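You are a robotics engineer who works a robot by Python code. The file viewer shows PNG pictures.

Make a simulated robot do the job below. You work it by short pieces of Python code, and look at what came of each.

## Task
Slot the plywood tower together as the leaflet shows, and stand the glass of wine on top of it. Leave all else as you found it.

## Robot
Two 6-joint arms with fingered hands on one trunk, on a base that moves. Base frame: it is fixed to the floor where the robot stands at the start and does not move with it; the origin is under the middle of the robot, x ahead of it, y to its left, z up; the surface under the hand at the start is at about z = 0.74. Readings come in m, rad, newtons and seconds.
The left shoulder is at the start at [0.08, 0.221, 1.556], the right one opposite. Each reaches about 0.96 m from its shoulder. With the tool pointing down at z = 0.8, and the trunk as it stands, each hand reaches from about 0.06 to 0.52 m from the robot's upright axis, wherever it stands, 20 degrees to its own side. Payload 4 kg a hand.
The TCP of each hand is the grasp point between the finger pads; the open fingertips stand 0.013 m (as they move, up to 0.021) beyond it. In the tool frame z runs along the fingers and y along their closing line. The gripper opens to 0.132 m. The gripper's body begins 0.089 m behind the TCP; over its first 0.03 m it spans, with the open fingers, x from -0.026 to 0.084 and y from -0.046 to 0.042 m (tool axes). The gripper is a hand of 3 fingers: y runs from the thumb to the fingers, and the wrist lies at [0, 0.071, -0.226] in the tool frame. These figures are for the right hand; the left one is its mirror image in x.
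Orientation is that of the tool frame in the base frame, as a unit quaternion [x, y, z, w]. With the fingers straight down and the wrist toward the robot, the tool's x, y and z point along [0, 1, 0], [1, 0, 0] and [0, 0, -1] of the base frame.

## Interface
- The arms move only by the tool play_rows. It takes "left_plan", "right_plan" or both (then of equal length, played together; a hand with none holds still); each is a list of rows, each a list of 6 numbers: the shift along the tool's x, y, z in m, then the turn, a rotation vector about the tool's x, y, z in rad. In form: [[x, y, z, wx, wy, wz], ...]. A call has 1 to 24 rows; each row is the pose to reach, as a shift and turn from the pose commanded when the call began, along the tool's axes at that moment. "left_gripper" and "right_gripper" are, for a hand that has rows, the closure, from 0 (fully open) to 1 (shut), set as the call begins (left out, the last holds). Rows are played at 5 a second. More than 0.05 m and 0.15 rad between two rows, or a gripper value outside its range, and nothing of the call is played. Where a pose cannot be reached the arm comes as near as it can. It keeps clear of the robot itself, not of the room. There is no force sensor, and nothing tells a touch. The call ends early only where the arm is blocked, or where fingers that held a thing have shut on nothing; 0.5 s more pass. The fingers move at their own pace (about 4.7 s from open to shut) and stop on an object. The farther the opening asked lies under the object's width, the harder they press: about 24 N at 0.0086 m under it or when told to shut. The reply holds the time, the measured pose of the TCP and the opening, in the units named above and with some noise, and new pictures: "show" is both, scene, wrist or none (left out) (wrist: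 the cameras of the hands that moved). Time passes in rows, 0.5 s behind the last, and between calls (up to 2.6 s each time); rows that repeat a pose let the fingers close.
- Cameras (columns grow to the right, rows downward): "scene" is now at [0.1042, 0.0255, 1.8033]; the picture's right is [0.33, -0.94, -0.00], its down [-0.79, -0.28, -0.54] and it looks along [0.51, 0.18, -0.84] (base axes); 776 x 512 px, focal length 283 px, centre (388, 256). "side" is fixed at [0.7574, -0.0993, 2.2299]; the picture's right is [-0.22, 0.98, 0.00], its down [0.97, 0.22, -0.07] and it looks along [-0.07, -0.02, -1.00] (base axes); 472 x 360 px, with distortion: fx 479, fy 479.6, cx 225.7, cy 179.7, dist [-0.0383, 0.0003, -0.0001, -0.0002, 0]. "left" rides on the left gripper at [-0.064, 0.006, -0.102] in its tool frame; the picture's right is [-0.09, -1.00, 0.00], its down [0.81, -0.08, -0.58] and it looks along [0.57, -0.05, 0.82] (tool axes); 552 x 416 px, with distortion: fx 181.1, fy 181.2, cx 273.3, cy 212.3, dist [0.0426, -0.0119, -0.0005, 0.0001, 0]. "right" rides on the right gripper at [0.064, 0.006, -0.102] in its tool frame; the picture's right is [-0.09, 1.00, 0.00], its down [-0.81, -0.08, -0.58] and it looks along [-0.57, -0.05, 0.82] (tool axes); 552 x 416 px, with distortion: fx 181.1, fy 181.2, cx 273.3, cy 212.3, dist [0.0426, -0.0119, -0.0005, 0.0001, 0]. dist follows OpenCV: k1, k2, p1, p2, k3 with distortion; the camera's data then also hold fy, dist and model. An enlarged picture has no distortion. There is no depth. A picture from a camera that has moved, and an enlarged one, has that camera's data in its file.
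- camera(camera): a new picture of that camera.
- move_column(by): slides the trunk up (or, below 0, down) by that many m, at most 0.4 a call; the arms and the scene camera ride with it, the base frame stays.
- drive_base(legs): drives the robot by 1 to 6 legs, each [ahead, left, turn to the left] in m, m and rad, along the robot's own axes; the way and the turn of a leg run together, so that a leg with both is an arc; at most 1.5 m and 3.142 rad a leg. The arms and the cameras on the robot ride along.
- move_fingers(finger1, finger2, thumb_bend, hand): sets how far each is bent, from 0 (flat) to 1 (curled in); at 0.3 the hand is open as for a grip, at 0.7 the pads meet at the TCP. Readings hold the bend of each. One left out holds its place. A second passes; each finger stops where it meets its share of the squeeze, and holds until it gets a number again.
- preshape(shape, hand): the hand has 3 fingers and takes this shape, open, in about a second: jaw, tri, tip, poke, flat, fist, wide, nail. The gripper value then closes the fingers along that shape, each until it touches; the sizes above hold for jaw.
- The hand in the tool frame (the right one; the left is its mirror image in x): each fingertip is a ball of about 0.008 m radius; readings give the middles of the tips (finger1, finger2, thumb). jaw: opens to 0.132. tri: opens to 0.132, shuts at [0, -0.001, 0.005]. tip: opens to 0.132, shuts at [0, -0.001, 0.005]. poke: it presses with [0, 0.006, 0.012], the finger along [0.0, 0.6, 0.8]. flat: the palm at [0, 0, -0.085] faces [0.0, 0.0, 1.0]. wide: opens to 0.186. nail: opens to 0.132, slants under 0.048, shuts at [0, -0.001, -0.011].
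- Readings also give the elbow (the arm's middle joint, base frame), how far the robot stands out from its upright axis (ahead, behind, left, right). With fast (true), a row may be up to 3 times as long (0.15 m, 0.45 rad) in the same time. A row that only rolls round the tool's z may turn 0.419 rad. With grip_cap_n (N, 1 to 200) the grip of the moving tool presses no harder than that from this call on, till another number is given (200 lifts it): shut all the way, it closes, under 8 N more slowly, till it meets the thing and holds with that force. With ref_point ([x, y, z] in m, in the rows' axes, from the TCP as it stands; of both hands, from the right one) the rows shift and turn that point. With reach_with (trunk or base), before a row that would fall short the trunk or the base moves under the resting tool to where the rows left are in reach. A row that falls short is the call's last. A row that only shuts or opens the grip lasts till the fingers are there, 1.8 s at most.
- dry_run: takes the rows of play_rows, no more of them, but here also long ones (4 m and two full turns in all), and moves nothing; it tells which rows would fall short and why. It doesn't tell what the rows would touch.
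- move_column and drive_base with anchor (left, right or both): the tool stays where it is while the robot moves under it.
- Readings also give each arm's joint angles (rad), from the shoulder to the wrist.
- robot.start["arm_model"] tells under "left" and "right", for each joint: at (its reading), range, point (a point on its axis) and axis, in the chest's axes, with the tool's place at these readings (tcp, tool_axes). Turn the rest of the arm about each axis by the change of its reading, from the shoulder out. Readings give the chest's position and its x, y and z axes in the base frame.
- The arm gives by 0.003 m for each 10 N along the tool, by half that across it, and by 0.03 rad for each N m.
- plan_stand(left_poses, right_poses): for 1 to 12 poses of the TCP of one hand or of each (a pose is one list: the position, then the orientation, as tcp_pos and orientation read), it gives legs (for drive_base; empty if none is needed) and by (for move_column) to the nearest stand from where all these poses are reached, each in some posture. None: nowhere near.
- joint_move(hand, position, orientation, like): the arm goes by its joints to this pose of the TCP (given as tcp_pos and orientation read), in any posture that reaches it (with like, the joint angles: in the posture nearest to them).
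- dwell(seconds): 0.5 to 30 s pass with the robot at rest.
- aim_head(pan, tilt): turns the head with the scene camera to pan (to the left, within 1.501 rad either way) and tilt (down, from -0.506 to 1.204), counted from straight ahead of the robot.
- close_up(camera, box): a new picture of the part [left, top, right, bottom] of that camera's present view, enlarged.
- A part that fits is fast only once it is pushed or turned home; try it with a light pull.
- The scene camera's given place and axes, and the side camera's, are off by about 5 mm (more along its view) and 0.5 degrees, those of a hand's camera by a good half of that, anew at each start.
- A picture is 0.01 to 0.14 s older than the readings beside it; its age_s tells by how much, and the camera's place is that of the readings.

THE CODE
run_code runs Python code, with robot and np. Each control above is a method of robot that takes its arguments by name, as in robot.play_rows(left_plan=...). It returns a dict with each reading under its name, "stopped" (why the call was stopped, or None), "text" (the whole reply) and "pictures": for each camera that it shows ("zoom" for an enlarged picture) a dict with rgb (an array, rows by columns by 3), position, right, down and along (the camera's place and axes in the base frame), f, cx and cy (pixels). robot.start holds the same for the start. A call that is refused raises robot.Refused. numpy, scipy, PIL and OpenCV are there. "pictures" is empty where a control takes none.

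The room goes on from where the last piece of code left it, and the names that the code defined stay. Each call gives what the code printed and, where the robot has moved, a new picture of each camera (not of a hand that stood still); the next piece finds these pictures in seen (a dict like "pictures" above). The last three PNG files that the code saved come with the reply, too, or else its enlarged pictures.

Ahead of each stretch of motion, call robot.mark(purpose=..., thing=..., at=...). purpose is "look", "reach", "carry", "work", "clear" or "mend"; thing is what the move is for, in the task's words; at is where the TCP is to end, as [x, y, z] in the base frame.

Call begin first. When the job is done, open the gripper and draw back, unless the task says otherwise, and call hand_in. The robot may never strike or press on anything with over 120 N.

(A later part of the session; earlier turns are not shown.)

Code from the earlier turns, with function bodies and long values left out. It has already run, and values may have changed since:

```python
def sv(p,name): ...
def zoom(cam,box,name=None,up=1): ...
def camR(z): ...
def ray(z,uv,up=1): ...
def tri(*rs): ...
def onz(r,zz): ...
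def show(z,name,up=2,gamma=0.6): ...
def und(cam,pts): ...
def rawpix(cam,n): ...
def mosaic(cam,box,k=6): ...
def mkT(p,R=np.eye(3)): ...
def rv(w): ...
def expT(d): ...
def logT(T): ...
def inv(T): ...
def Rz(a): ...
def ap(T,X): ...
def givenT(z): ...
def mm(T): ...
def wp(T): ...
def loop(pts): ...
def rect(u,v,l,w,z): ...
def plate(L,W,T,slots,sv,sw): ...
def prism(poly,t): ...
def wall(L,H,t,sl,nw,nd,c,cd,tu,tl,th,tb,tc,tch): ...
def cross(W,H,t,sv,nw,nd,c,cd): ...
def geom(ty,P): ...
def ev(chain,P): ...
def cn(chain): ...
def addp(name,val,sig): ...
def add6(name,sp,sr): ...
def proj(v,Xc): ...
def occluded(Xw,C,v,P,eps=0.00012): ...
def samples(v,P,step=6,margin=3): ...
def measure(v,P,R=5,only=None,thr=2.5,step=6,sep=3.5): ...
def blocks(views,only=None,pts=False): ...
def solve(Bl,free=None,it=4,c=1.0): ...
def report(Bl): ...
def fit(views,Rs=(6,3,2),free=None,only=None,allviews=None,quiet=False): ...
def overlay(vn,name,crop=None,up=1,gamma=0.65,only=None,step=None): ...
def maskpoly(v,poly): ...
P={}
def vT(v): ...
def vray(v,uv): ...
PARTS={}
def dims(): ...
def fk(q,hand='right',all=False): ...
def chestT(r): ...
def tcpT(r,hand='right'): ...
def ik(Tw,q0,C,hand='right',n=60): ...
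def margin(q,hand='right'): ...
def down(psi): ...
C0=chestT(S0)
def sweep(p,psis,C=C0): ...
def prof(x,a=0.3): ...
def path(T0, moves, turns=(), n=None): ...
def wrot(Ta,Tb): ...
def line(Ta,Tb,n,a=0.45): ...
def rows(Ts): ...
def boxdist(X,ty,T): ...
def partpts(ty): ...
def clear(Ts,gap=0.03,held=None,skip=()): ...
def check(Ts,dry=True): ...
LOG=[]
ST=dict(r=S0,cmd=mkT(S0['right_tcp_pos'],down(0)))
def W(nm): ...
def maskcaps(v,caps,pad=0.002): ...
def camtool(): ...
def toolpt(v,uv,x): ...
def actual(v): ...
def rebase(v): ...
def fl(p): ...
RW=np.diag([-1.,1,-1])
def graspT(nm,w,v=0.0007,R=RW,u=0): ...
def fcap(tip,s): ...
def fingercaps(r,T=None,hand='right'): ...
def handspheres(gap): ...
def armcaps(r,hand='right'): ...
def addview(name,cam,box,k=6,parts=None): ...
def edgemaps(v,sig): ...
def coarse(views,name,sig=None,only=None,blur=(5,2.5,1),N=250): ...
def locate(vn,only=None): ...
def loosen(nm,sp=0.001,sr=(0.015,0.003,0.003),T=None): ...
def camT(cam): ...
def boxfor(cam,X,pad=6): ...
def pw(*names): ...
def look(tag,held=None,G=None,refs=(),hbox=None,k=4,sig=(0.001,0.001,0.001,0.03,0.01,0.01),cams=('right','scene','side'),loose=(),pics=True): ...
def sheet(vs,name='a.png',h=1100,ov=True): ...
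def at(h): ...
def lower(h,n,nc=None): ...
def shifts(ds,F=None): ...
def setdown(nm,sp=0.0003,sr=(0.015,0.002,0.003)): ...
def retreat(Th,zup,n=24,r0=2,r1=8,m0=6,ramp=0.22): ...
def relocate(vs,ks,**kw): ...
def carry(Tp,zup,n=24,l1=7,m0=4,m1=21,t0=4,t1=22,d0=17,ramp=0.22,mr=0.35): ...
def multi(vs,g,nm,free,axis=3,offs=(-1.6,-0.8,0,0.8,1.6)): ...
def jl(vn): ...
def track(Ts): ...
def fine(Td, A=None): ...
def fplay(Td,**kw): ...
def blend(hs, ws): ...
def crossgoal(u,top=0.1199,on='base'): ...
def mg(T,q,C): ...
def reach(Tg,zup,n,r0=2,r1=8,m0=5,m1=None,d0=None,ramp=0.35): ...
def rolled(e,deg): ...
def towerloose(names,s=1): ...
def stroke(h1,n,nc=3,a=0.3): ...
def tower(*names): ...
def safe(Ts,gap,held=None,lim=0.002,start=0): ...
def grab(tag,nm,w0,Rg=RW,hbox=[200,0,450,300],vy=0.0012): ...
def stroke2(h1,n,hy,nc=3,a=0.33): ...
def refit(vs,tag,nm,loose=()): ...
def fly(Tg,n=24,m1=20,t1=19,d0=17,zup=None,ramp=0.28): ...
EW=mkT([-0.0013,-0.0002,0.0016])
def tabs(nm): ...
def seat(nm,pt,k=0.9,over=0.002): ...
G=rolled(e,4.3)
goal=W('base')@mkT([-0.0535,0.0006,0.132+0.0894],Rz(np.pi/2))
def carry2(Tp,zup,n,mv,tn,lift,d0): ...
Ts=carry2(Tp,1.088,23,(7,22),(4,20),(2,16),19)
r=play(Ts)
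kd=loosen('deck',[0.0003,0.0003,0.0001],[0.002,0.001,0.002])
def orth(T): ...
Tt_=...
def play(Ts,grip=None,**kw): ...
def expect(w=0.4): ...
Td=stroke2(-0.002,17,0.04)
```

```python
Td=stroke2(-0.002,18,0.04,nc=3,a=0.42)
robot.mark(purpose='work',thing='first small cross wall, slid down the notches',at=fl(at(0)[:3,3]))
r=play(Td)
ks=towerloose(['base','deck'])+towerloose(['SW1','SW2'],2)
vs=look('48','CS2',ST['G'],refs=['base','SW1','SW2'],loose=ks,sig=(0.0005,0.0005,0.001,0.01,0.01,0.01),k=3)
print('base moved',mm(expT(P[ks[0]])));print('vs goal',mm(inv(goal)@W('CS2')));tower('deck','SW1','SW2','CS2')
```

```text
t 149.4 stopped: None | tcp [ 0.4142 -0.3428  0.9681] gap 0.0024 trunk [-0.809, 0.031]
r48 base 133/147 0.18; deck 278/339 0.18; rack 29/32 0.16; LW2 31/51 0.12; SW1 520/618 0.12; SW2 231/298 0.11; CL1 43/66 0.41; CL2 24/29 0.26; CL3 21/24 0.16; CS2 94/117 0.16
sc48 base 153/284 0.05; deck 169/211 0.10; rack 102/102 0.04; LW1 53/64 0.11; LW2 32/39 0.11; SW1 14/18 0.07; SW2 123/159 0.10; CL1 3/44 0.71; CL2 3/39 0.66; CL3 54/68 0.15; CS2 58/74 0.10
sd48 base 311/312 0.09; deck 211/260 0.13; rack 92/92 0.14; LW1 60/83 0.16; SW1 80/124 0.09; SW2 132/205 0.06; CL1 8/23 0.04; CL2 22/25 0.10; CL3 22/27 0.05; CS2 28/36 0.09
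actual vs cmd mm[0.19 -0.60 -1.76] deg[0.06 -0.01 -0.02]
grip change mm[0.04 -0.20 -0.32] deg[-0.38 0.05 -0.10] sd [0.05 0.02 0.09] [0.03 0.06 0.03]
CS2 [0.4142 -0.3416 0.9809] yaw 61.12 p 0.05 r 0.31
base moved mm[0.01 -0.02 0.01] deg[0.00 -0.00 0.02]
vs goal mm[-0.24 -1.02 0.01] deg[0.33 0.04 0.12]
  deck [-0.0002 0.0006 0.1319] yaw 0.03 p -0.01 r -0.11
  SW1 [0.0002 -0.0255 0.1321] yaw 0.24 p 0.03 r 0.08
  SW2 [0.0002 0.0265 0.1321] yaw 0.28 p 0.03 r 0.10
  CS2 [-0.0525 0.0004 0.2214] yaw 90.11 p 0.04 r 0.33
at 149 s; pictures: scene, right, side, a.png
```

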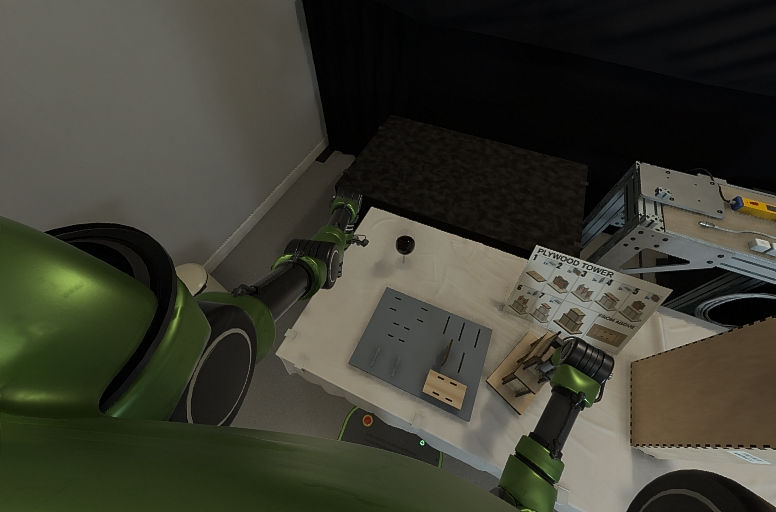

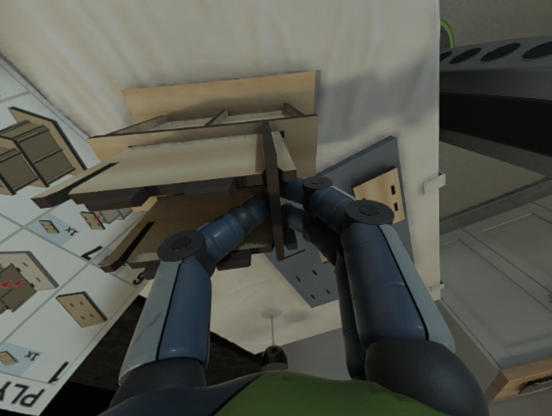

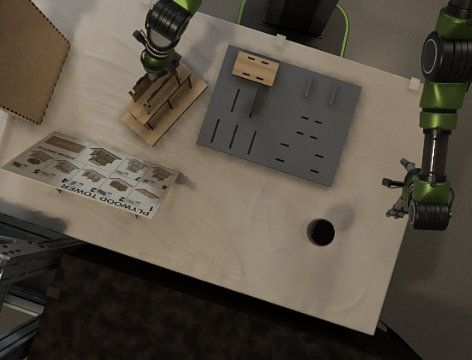

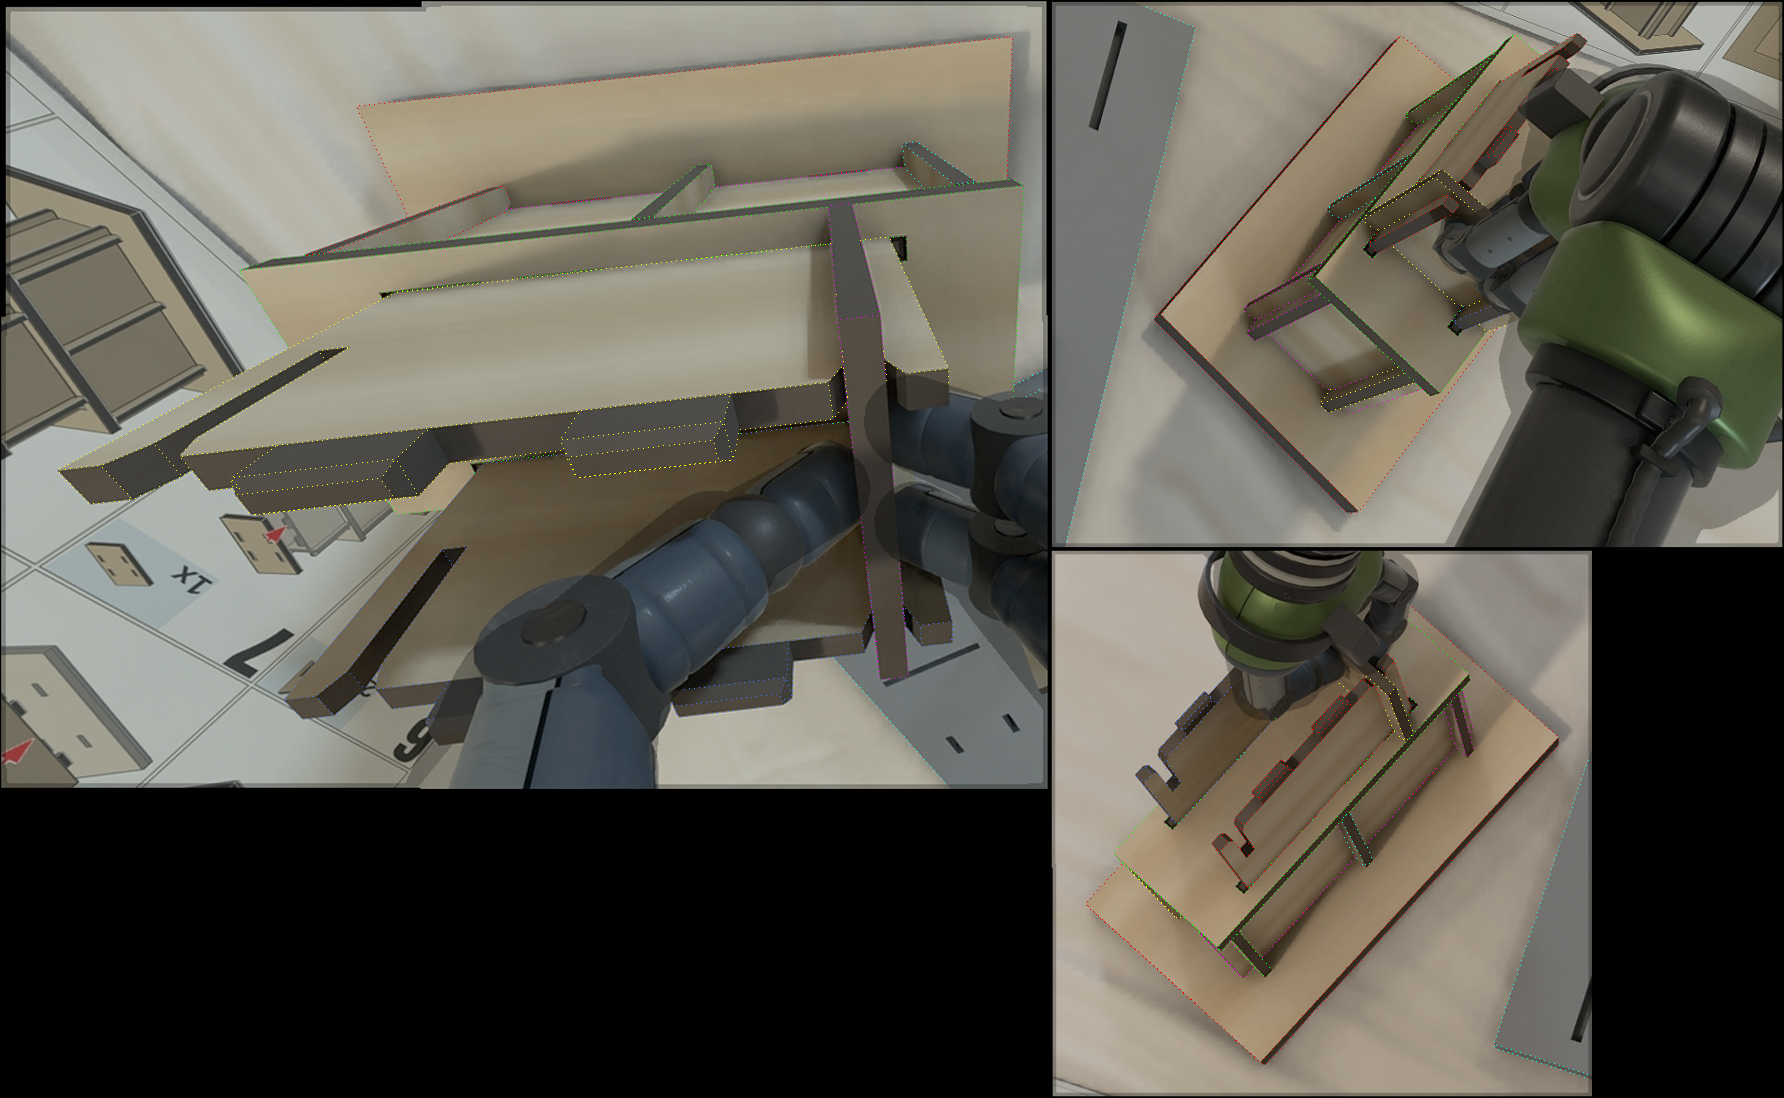

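```python
setdown('CS2')
Tg=graspT('CS1',-0.012,v=-0.0007)
ST['cmd']=ST['true'].copy();T0=ST['cmd'];Tt=inv(EW)@Tg;d=(Tt-T0)[:3,3];up=1.022-T0[2,3]
Ts=path(T0,[([0,0,0.002],0,2),([0,0,up-0.002],2,7),([d[0],d[1],0],5,19,0.45),([0,0,d[2]-up],9,24,0.5)],[(wrot(T0,Tt),6,20,0.35)])
check(Ts,False);Ta=[EW@T for T in Ts];clear(Ta,0.02);safe(Ta,0.02,start=5,lim=0.003)
robot.mark(purpose='reach',thing='second small cross wall',at=fl(Tg[:3,3]))
r=play(Ts,0.845)
k1=loosen('CS1',0.0003,(0.005,0.002,0.002));ks=towerloose(['base','deck'])+towerloose(['SW1','SW2','CS2'],2)
vs=look('49',refs=['CS1','base','SW1','SW2'],hbox=[100,0,450,300],loose=[k1]+ks,k=3)
print('hand vs grasp',mm(inv(Tg)@ST['A']));tower('deck','SW1','SW2','CS2')
assert np.abs(logT(inv(Tg)@ST['A'])[:3]).max()<0.003
e=grab('50','CS1',-0.012,vy=0.0007)
G=rolled(e,4.3);goal=W('base')@mkT([0.0532,0.0007,0.132+0.0894],Rz(np.pi/2))
ST['cmd']=ST['true'].copy();Tp=inv(EW)@goal@mkT([0,0,0.099],Rz(np.radians(-1.5)))@inv(G)
Ts=carry2(Tp,1.088,24,(7,23),(3,21),(2,16),20);check(Ts);Ta=[EW@T for T in Ts];clear(Ta[2:],0.002,('CS1',G))
```

```text
margins [0.05 0.05 0.05 0.04 0.04 0.03 0.05 0.12 0.26 0.46 0.48 0.46 0.35 0.26 0.19 0.14 0.13 0.16 0.2  0.25 0.28 0.3  0.31 0.31] qend [-0.53  0.12  0.    1.15 -0.56 -1.7  -0.9 ] max step [0.036 0.128]
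clear: hand-SW1 4.1@0, hand-SW2 4.1@3, hand-CS2 6.1@0, hand-CS1 5.3@23
t 154.6 stopped: None | tcp [ 0.4149 -0.0895  0.8274] gap 0.0199 trunk [-0.809, 0.031]
r49 base 124/136 0.32; roof 136/331 0.33; rack 134/136 0.05; CL1 5/6 0.12; CS1 131/195 0.08
sc49 base 141/271 0.04; deck 188/237 0.08; roof 83/87 0.11; rack 99/104 0.05; LW1 55/64 0.11; LW2 33/39 0.23; SW1 151/196 0.08; SW2 143/188 0.09; CL1 3/44 0.42; CL2 5/40 0.43; CL3 54/68 0.16; CS2 117/133 0.08
sd49 base 319/320 0.12; deck 240/288 0.15; roof 111/116 0.07; rack 165/165 0.12; LW1 58/83 0.17; LW2 3/23 0.17; SW1 142/209 0.11; SW2 139/208 0.07; CL1 9/23 0.08; CL2 19/25 0.05; CL3 22/27 0.05; CS1 13/20 0.07; CS2 74/91 0.09
actual vs cmd mm[1.25 0.45 -1.15] deg[0.21 -0.27 -0.19]
hand vs grasp mm[-0.02 0.76 0.45] deg[0.21 -0.27 -0.19]
  deck [-0.0002 0.0004 0.1320] yaw 0.04 p -0.01 r -0.22
  SW1 [0.0003 -0.0257 0.1320] yaw 0.22 p -0.00 r 0.10
  SW2 [0.0002 0.0263 0.1320] yaw 0.24 p 0.04 r 0.11
  CS2 [-0.0528 0.0001 0.2213] yaw 90.12 p 0.01 r 0.10
t 155.8 stopped: None | tcp [ 0.415  -0.0895  0.8272] gap 0.002 trunk [-0.809, 0.031]
[[0.0119, 0.0086, 0.0049], [-0.0123, 0.0089, 0.0052], [-0.0008, -0.0086, 0.0035]]
r50 roof 231/258 0.12; rack 83/83 0.04; CS1 142/152 0.09
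actual vs cmd mm[-0.05 0.10 0.38] deg[-0.07 -0.02 -0.03]
grip change mm[0.58 1.74 -1.82] deg[1.44 0.84 0.03] sd [0.12 0.02 0.18] [0.05 0.16 0.03]
CS1 [0.4138 -0.0874 0.8393] yaw -5.03 p 0.79 r -1.43
in hand mm[0.65 1.68 -2.19] deg[1.31 1.09 0.26]
margins [0.31 0.28 0.24 0.18 0.12 0.08 0.06 0.05 0.05 0.06 0.09 0.15 0.22 0.3  0.38 0.42 0.27 0.16 0.08 0.03 0.02 0.01 0.01 0.01] qend [ 0.37  0.12  0.    1.87 -0.08 -1.37 -2.99] max step [0.036 0.097]
dry: every row is in reach
right fingertips at the last pose, as now bent (base frame): [[0.495, -0.399, 1.062], [0.507, -0.378, 1.062], [0.515, -0.397, 1.063]]
clear: CS1-roof 31.9@0, CS1-rack 15.1@0, CS1-SW2 9.8@21, CS1-CS2 35.7@13, CS1-SW1 9.6@21
at 156 s; pictures: scene, right, side, a.png
```

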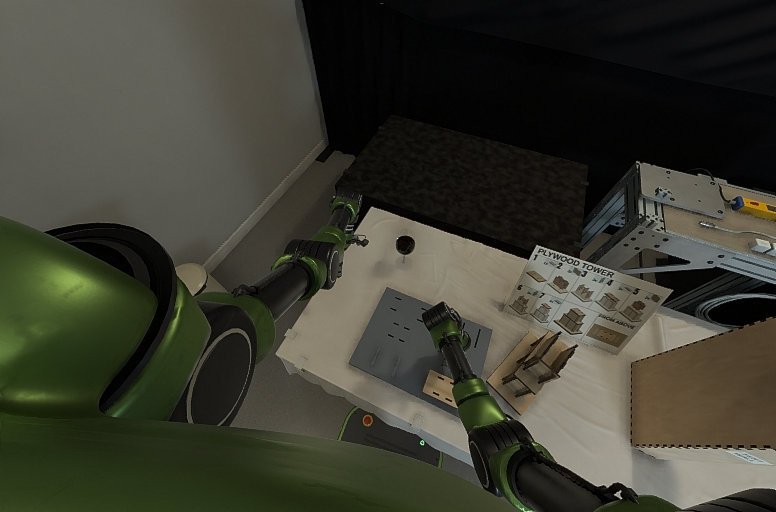

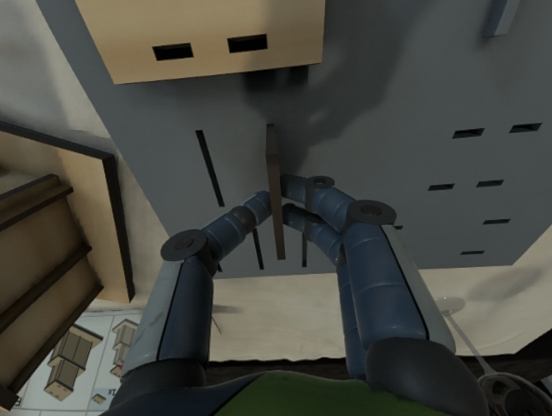

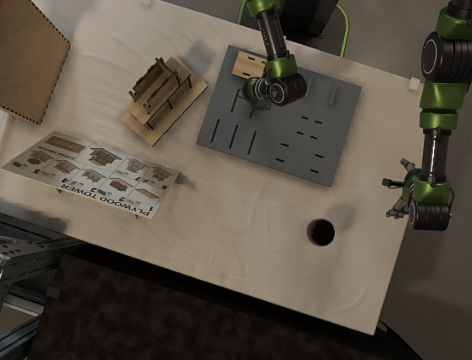

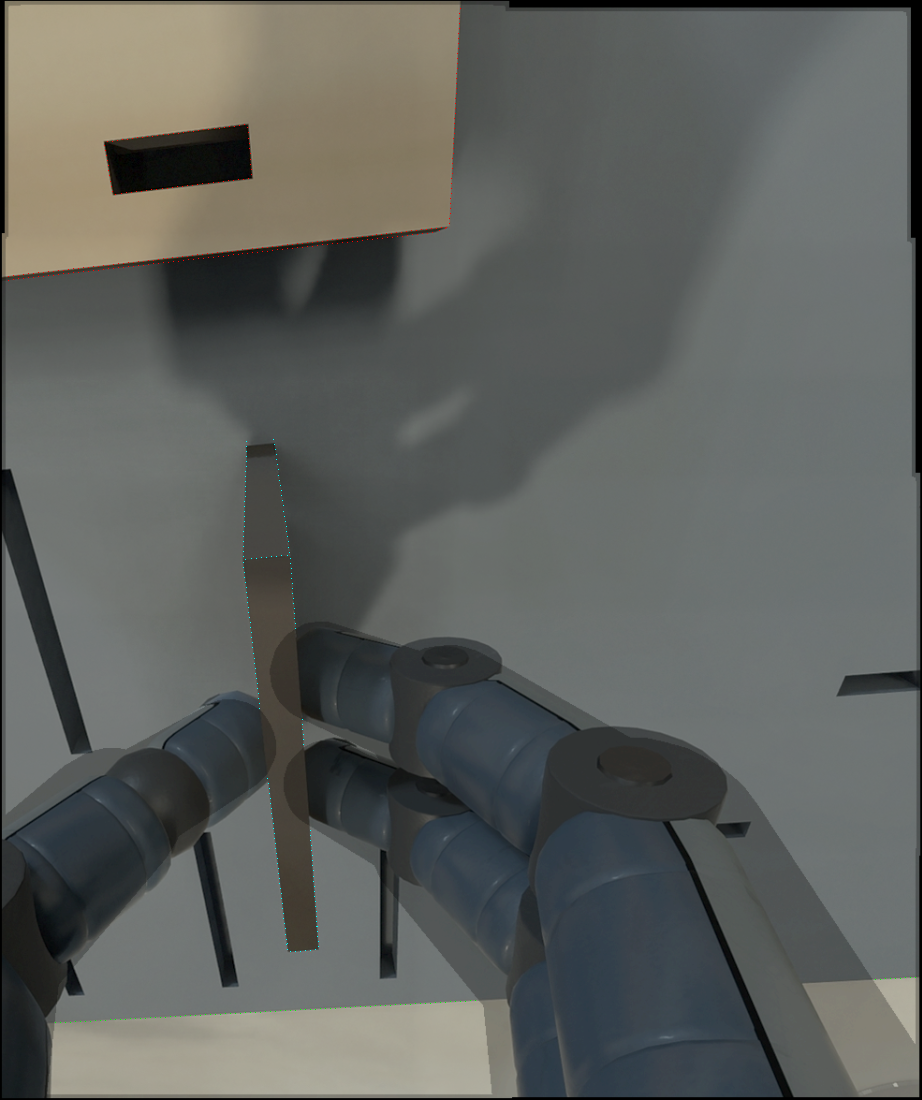

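```python
robot.mark(purpose='carry',thing='second small cross wall, to the far notches',at=fl((goal@inv(G))[:3,3]))
r=play(Ts);print(r['right_joint angles'])
kd=loosen('deck',[0.0003,0.0003,0.0001],[0.002,0.001,0.002])
vs=look('51','CS1',G,refs=['base','SW1','SW2'],sig=(0.001,0.001,0.001,0.03,0.015,0.015),loose=[kd])
print('vs goal',mm(inv(goal)@W('CS1')));print(ap(inv(goal)@W('CS1'),np.array([[-0.026,0,-0.09],[0.026,0,-0.09]]))*1e3)
print('notches',[ap(inv(goal)@W(n),np.array([0.053,0,0.09]))*1e3 for n in('SW1','SW2')])
print('dp',(ST['A']-ST['true'])[:3,3]*1e3)
ST['cmd']=expect(0.5);Td=stroke2(-0.002,18,0.03,nc=3,a=0.42)
E=ST['true']@inv(ST['cmd']);print([mg(E@T,np.array(r['right_joint angles']),C0) for T in Td]);check(Td)
```

```text
t 161.0 stopped: None | tcp [ 0.5084 -0.3929  1.0662] gap 0.0018 trunk [-0.809, 0.031]
[0.377, 0.112, 0.0, 1.895, -0.079, -1.384, -2.991]
r51 base 165/181 0.08; deck 249/317 0.17; roof 107/108 0.14; rack 41/42 0.13; LW2 31/51 0.13; SW1 287/368 0.13; SW2 146/206 0.10; CL1 13/13 0.30; CL2 14/20 0.09; CL3 15/43 0.05; CS1 125/243 0.16; CS2 169/188 0.11
sc51 base 152/285 0.04; deck 191/237 0.09; rack 66/66 0.08; LW1 55/64 0.09; LW2 34/39 0.26; SW1 140/191 0.10; SW2 136/188 0.11; CL1 4/44 0.85; CL2 3/40 0.44; CL3 57/68 0.13; CS1 77/142 0.07; CS2 121/134 0.10
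sd51 base 319/320 0.11; deck 229/285 0.14; rack 92/92 0.27; LW1 58/83 0.14; LW2 3/23 0.17; SW1 70/116 0.12; SW2 126/200 0.11; CL1 8/23 0.07; CL2 21/25 0.13; CL3 22/27 0.05; CS1 31/52 0.21; CS2 77/91 0.08
actual vs cmd mm[1.25 0.53 -0.84] deg[0.02 0.08 0.16]
grip change mm[-0.44 -0.14 0.36] deg[-0.13 -1.24 0.17] sd [0.03 0.01 0.05] [0.02 0.03 0.02]
CS1 [0.5072 -0.3931 1.0788] yaw 59.08 p -1.11 r 0.11
vs goal mm[-0.27 -0.69 97.88] deg[0.11 -1.13 -1.91]
[[-24.4812   0.3306   7.3892]
 [ 27.4797  -1.4078   8.4101]]
notches [array([-26.3494,  -0.0964,   0.577 ]), array([25.6761, -0.0633,  0.6009])]
dp [-1.0361 -0.8577  0.8569]
[0.02, 0.02, 0.02, 0.02, 0.01, 0.01, 0.01, 0.01, 0.0, 0.0, -0.0, 0.0, 0.0, 0.01, 0.01, 0.01, 0.01, 0.01]
margins [0.02 0.02 0.02 0.02 0.02 0.01 0.01 0.01 0.01 0.   0.   0.   0.01 0.01 0.01 0.01 0.01 0.01] qend [ 0.36  0.07  0.    1.64 -0.09 -1.09 -2.99] max step [0.01  0.009]
dry: every row is in reach
right fingertips at the last pose, as now bent (base frame): [[0.495, -0.399, 0.962], [0.506, -0.378, 0.962], [0.515, -0.397, 0.963]]
at 161 s; pictures: scene, right, side, a.png
```

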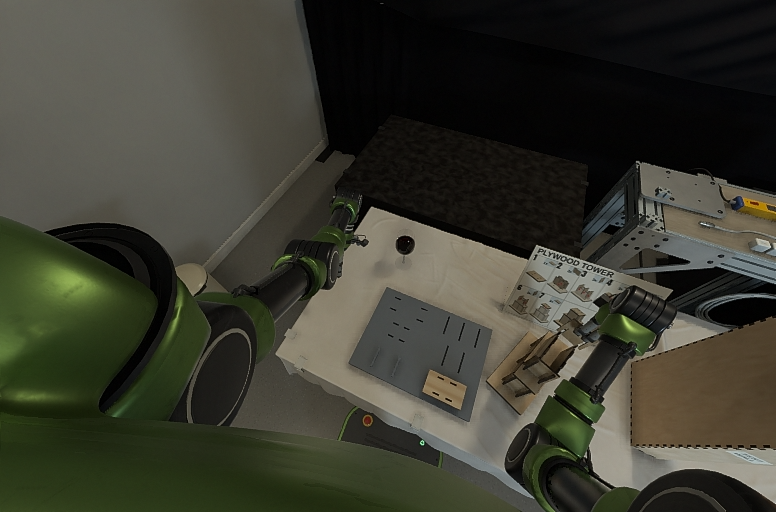

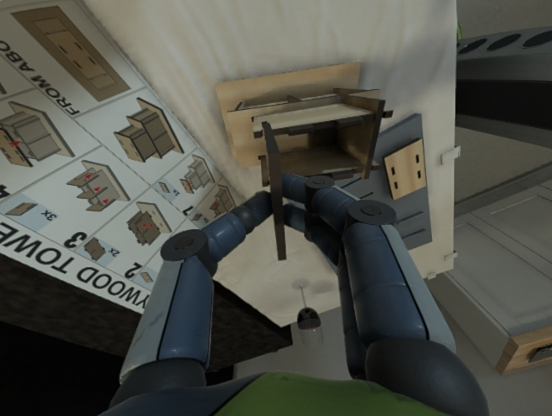

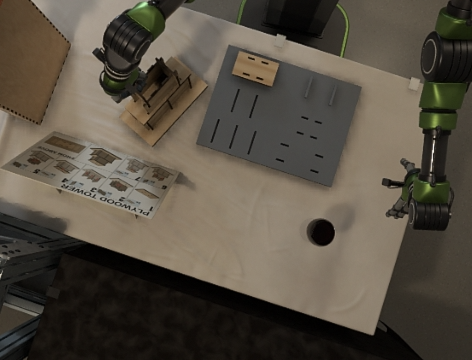

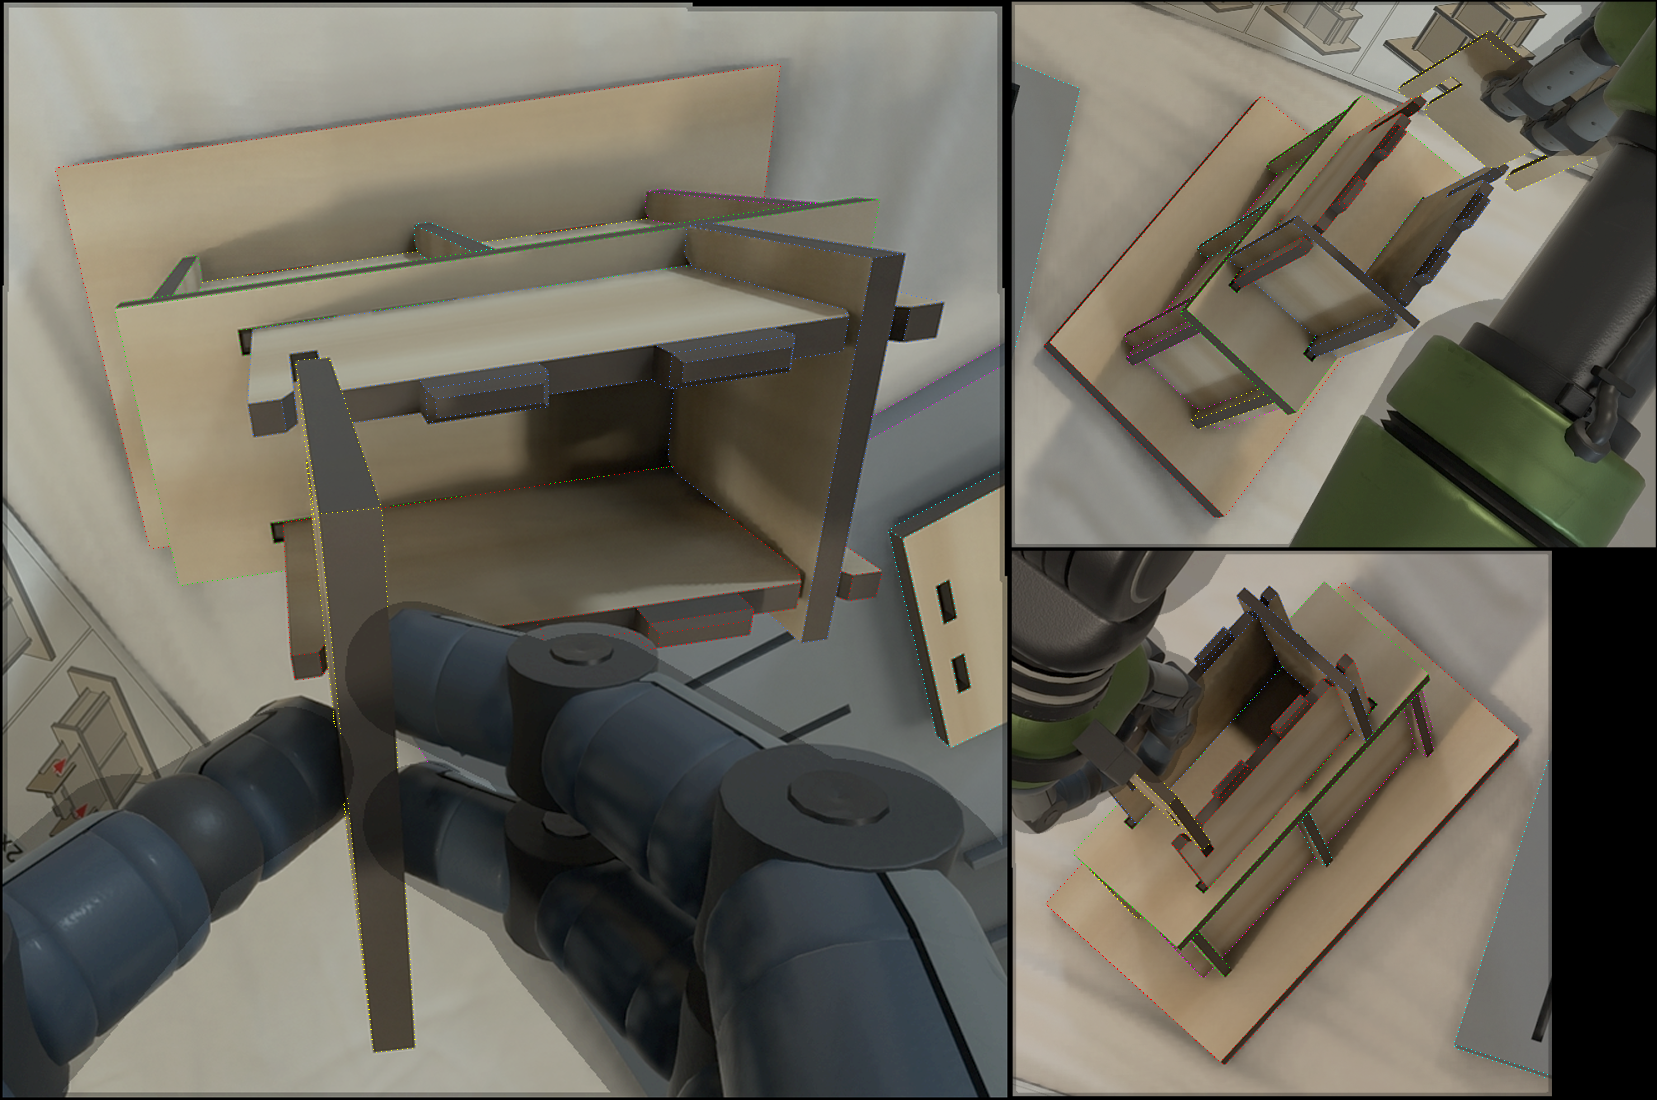

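```python
goal=goal@mkT([-0.0003,0,0],Rz(np.radians(-0.2)));Td=stroke2(-0.002,18,0.03,nc=3,a=0.42)
robot.mark(purpose='work',thing='second small cross wall, slid down the notches',at=fl(at(0)[:3,3]))
r=play(Td)
ks=towerloose(['base','deck'])+towerloose(['SW1','SW2','CS2'],2)
vs=look('52','CS1',ST['G'],refs=['base','SW1','SW2'],loose=ks,sig=(0.0005,0.0005,0.001,0.01,0.01,0.01),k=3)
print('base moved',mm(expT(P[ks[0]])));print('vs goal',mm(inv(goal)@W('CS1')));tower('deck','SW1','SW2','CS2','CS1')
setdown('CS1')
qa=np.array([-0.7,-0.3,0,1.5,-0.7,-0.7,-1.9]);qb=np.array([0.2,0.1,0,1.7,-0.7,-1.9,-1.5])
for tilt in(0,-4,-8):
    Rg=RW@rv([0,np.radians(tilt),0]);print(tilt,mg(graspT('roof',-0.001,0,Rg),qa,C0),[mg(W('base')@mkT([0,0,0.233+h],Rg),qb,C0) for h in(0,0.018,0.03,0.045)])
```

```text
t 164.7 stopped: None | tcp [ 0.5072 -0.3937  0.9681] gap 0.002 trunk [-0.809, 0.031]
r52 base 128/143 0.06; deck 261/311 0.15; roof 4/7 0.04; rack 35/35 0.07; LW2 29/48 0.04; SW1 335/503 0.12; SW2 111/160 0.08; CL1 22/22 0.30; CL2 24/31 0.16; CL3 19/67 0.08; CS1 76/151 0.16; CS2 238/280 0.12
sc52 base 153/285 0.05; deck 172/211 0.12; rack 102/102 0.08; LW1 55/64 0.15; LW2 31/39 0.09; SW1 87/127 0.11; SW2 118/153 0.09; CL1 3/44 0.61; CL2 3/39 0.49; CL3 52/68 0.13; CS1 19/69 0.12; CS2 121/134 0.09
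sd52 base 315/316 0.09; deck 203/246 0.11; rack 92/92 0.26; LW1 57/83 0.13; SW1 5/21 0.17; SW2 123/181 0.11; CL1 8/23 0.05; CL2 20/25 0.09; CL3 21/27 0.09; CS1 19/31 0.11; CS2 46/70 0.13
actual vs cmd mm[-0.43 -0.14 -1.75] deg[-0.06 0.04 -0.18]
grip change mm[0.12 -0.11 -0.27] deg[-0.12 0.25 -0.16] sd [0.05 0.02 0.07] [0.04 0.06 0.03]
CS1 [0.5072 -0.3927 0.9809] yaw 61.16 p 0.28 r 0.16
base moved mm[-0.01 -0.05 -0.05] deg[0.00 -0.00 0.02]
vs goal mm[0.37 -0.44 -0.00] deg[0.18 0.27 0.36]
  deck [-0.0001 0.0005 0.1320] yaw -0.00 p 0.01 r -0.07
  SW1 [0.0003 -0.0254 0.1321] yaw 0.31 p 0.07 r 0.25
  SW2 [0.0003 0.0266 0.1321] yaw 0.11 p 0.04 r 0.16
  CS2 [-0.0527 0.0003 0.2214] yaw 90.13 p 0.02 r 0.11
  CS1 [0.0537 0.0008 0.2214] yaw 90.15 p 0.27 r 0.18
0 0.79 [0.09, 0.05, 0.02, -0.01]
-4 0.76 [0.13, 0.09, 0.06, 0.03]
-8 0.74 [0.17, 0.13, 0.11, 0.08]
at 165 s; pictures: scene, right, side, a.png
```

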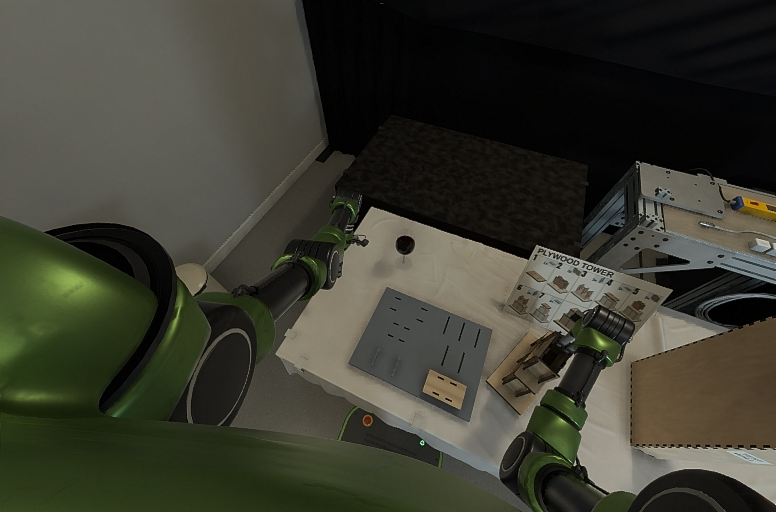

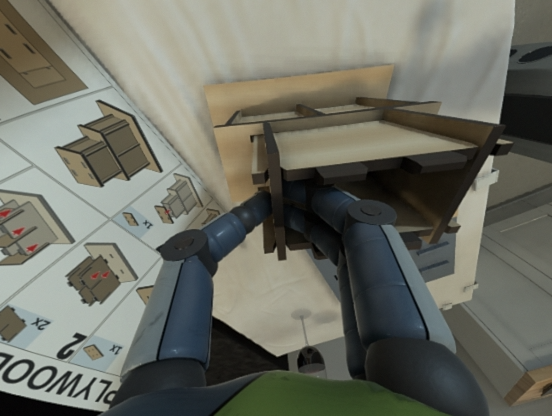

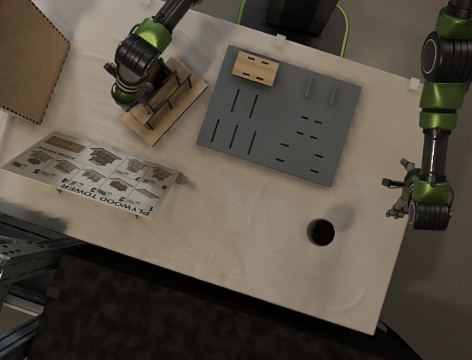

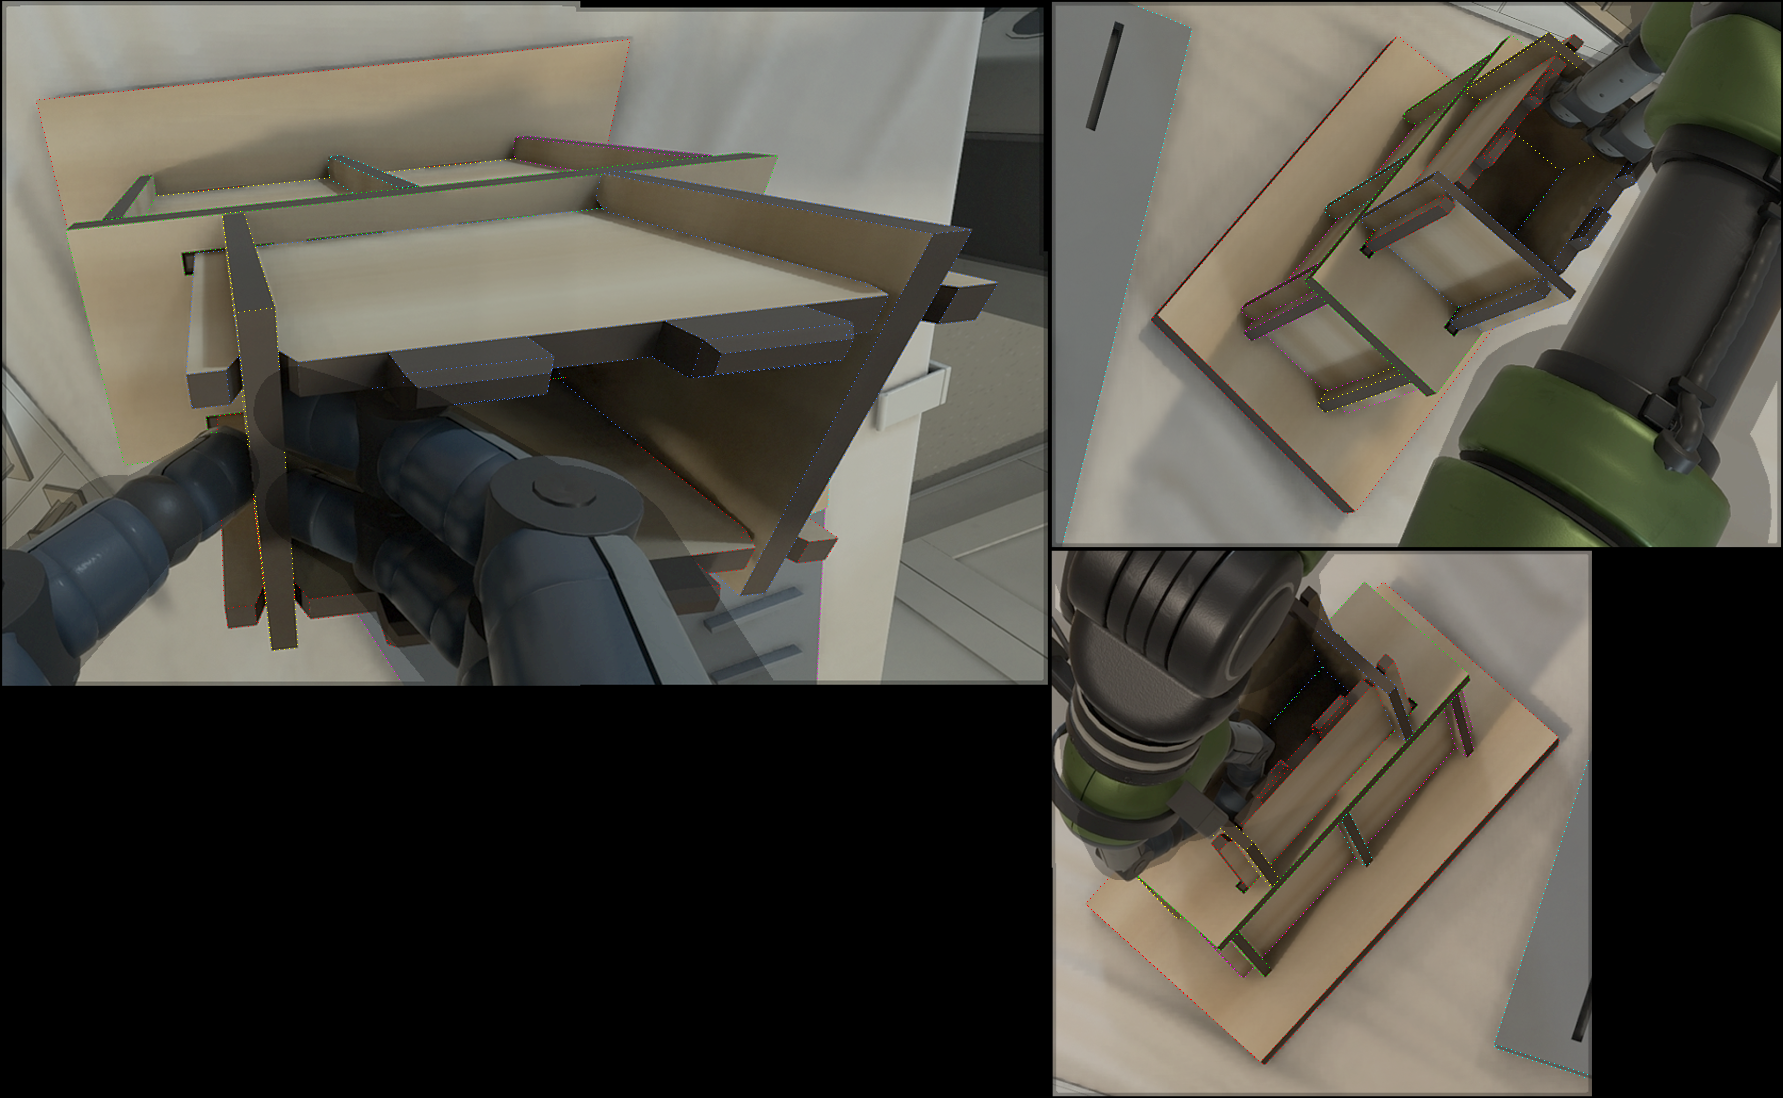

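```python
Rg=RW@rv([0,np.radians(-4),0]);Tg=graspT('roof',-0.001,-0.0002,Rg)
ST['cmd']=ST['true'].copy();T0=ST['cmd'];Tt=inv(EW)@Tg;d=(Tt-T0)[:3,3];up=1.025-T0[2,3]
w1=np.array([0,0,np.radians(-1.2)]);T1=mkT(T0[:3,3],rv(w1)@T0[:3,:3])
Ts=path(T0,[([0,0,0.002],0,2),([0,0,up-0.002],2,7),([d[0],d[1],0],5,19,0.45),([0,0,d[2]-up],11,24,0.5)],[(w1,2,6),(wrot(T1,Tt),7,20,0.4)])
check(Ts);Ta=[EW@T for T in Ts];clear(Ta[:6],0.035);clear(Ta[6:],0.092)
```

```text
margins [0.01 0.01 0.01 0.02 0.02 0.02 0.03 0.05 0.08 0.11 0.15 0.21 0.29 0.35 0.38 0.45 0.56 0.66 0.69 0.72 0.75 0.76 0.77 0.77] qend [-0.59 -0.38  0.    1.48 -0.69 -0.61 -1.96] max step [0.046 0.057]
dry: every row is in reach
right fingertips at the last pose, as now bent (base frame): [[0.292, -0.121, 0.776], [0.294, -0.097, 0.778], [0.31, -0.111, 0.779]]
clear: hand-SW1 2.5@0, hand-SW2 1.4@2, hand-CS1 12.7@0
clear: hand-SW1 29.3@0, hand-SW2 19.3@3, hand-CS1 29.7@2, hand-CS2 37.0@2, hand-roof 6.8@17, hand-rack 7.2@17
at 165 s; pictures: scene, side
```

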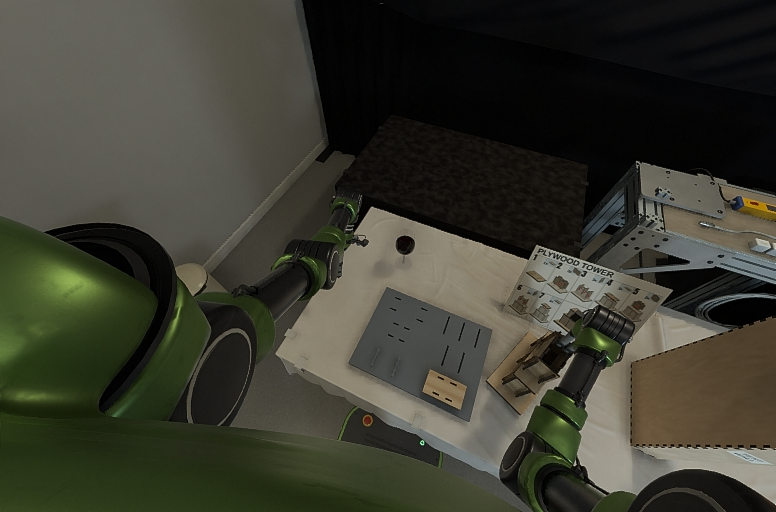

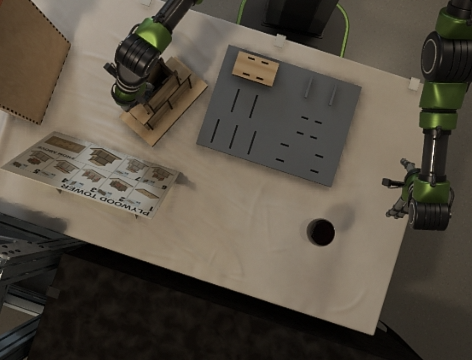

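```python
robot.mark(purpose='reach',thing='roof plate of the plywood tower',at=fl(Tg[:3,3]))
r=play(Ts,0.31)
ks=towerloose(['base','deck'])+towerloose(['SW1','SW2','CS2','CS1'],2)
vs=look('53',refs=['roof','base','SW1','SW2'],hbox=[100,0,450,300],loose=ks,k=3)
e=logT(inv(Tg)@ST['A']);print('hand vs grasp',mm(expT(e)));tower('deck','SW1','SW2','CS2','CS1')
assert np.abs(e[:2]).max()<0.003 and abs(e[2])<0.0015
r=play([ST['cmd']],1.0);print(r['right_fingertips'])
ST['cmd']=ST['A'].copy()
vs2=look('54','roof',inv(ST['A'])@W('roof'),hbox=[120,0,450,300],sig=(0.001,0.001,0.001,0.01,0.01,0.01),pics=False);sheet(vs2,'b.png',700)
print('in hand',mm(ST['G']@mkT([0,0,0],Rg)))
tp=np.array([ap(inv(W('base'))@W(n),np.array([u,0,0.1])) for n in('SW1','SW2') for u in(-0.022,0.022)]);print(tp*1e3,tp.mean(0))
G=ST['G'].copy();goal=W('base')@mkT([*tp.mean(0)[:2],0.2339],Rz(np.radians(0.12)))
ST['cmd']=ST['true'].copy();Tp=inv(EW)@goal@mkT([0,0,0.0114+0.007])@inv(G)
T0=ST['cmd'];d=(Tp-T0)[:3,3];up=1.02-T0[2,3]
Ts=path(T0,[([0,0,up],0,15,0.45),([d[0],d[1],0],7,23,0.45),([0,0,d[2]-up],20,24,0.5)],[(wrot(T0,Tp),3,23,0.3)])
check(Ts);clear([EW@T for T in Ts][2:],0.069,('roof',G))
```

```text
t 170.0 stopped: None | tcp [ 0.3024 -0.1111  0.7809] gap 0.0918 trunk [-0.809, 0.031]
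r53 roof 516/524 0.06; rack 126/126 0.06
sc53 base 152/284 0.05; deck 149/209 0.10; roof 49/98 0.08; rack 105/106 0.05; LW1 55/64 0.10; LW2 35/39 0.16; SW1 106/167 0.07; SW2 119/164 0.09; CL1 2/44 0.58; CL2 3/40 0.28; CL3 48/68 0.12; CS1 71/120 0.11; CS2 118/134 0.07
sd53 base 319/320 0.13; deck 234/276 0.12; roof 150/152 0.22; rack 164/164 0.11; LW1 59/83 0.14; SW1 128/196 0.11; SW2 140/197 0.11; CL1 8/23 0.07; CL2 20/25 0.14; CL3 20/27 0.11; CS1 58/88 0.08; CS2 77/91 0.08
actual vs cmd mm[0.77 1.13 -0.95] deg[0.08 0.11 0.01]
hand vs grasp mm[0.57 -0.15 0.67] deg[0.08 0.11 0.01]
  deck [-0.0001 0.0004 0.1320] yaw 0.00 p 0.01 r -0.16
  SW1 [0.0003 -0.0255 0.1320] yaw 0.28 p 0.03 r 0.10
  SW2 [0.0003 0.0264 0.1320] yaw 0.11 p 0.02 r 0.04
  CS2 [-0.0527 0.0001 0.2214] yaw 90.09 p 0.01 r 0.09
  CS1 [0.0534 0.0008 0.2214] yaw 90.07 p 0.20 r 0.05
t 171.6 stopped: None | tcp [ 0.3024 -0.1111  0.7806] gap 0.0695 trunk [-0.809, 0.031]
[[0.0122, 0.0448, 0.0048], [-0.0126, 0.0451, 0.0045], [0.0001, -0.0424, 0.0036]]
r54 roof 656/665 0.08; rack 157/158 0.05
sc54 base 61/128 0.03; roof 47/96 0.08; rack 159/159 0.06; LW1 13/16 0.11; CL3 19/23 0.14
sd54 roof 151/152 0.07; rack 54/54 0.07
actual vs cmd mm[0.05 -0.02 0.19] deg[0.14 -0.02 -0.01]
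grip change mm[0.12 1.47 -0.72] deg[0.62 -0.06 -0.02] sd [0.01 0.01 0.02] [0.05 0.02 0.01]
roof [0.3004 -0.1099 0.7831] yaw 84.99 p -0.07 r -0.75
in hand mm[-0.52 1.84 -2.39] deg[0.54 -0.17 -0.03]
[[-21.6304 -25.7547 232.0398]
 [ 22.3691 -25.5422 232.0199]
 [-21.6734  26.3008 232.0558]
 [ 22.3265  26.3877 232.0374]] [0.0003 0.0003 0.232 ]
margins [0.77 0.77 0.75 0.73 0.71 0.69 0.67 0.6  0.52 0.45 0.4  0.37 0.35 0.32 0.29 0.26 0.22 0.17 0.13 0.1  0.08 0.09 0.1  0.1 ] qend [ 0.19  0.08  0.    1.74 -0.72 -1.91 -1.45] max step [0.034 0.142]
dry: every row is in reach
right fingertips at the last pose, as now bent (base frame): [[0.471, -0.324, 1.004], [0.492, -0.336, 1.006], [0.439, -0.406, 1.006]]
clear: hand-rack 20.1@0, roof-rack 23.8@0, hand-SW2 8.5@21, hand-CS2 27.4@14, roof-SW2 12.5@21, roof-CS2 18.9@21, hand-SW1 15.5@16, roof-SW1 12.4@21, roof-CS1 18.8@21, hand-CS1 37.5@21
at 172 s; pictures: scene, right, side, a.png, b.png
```

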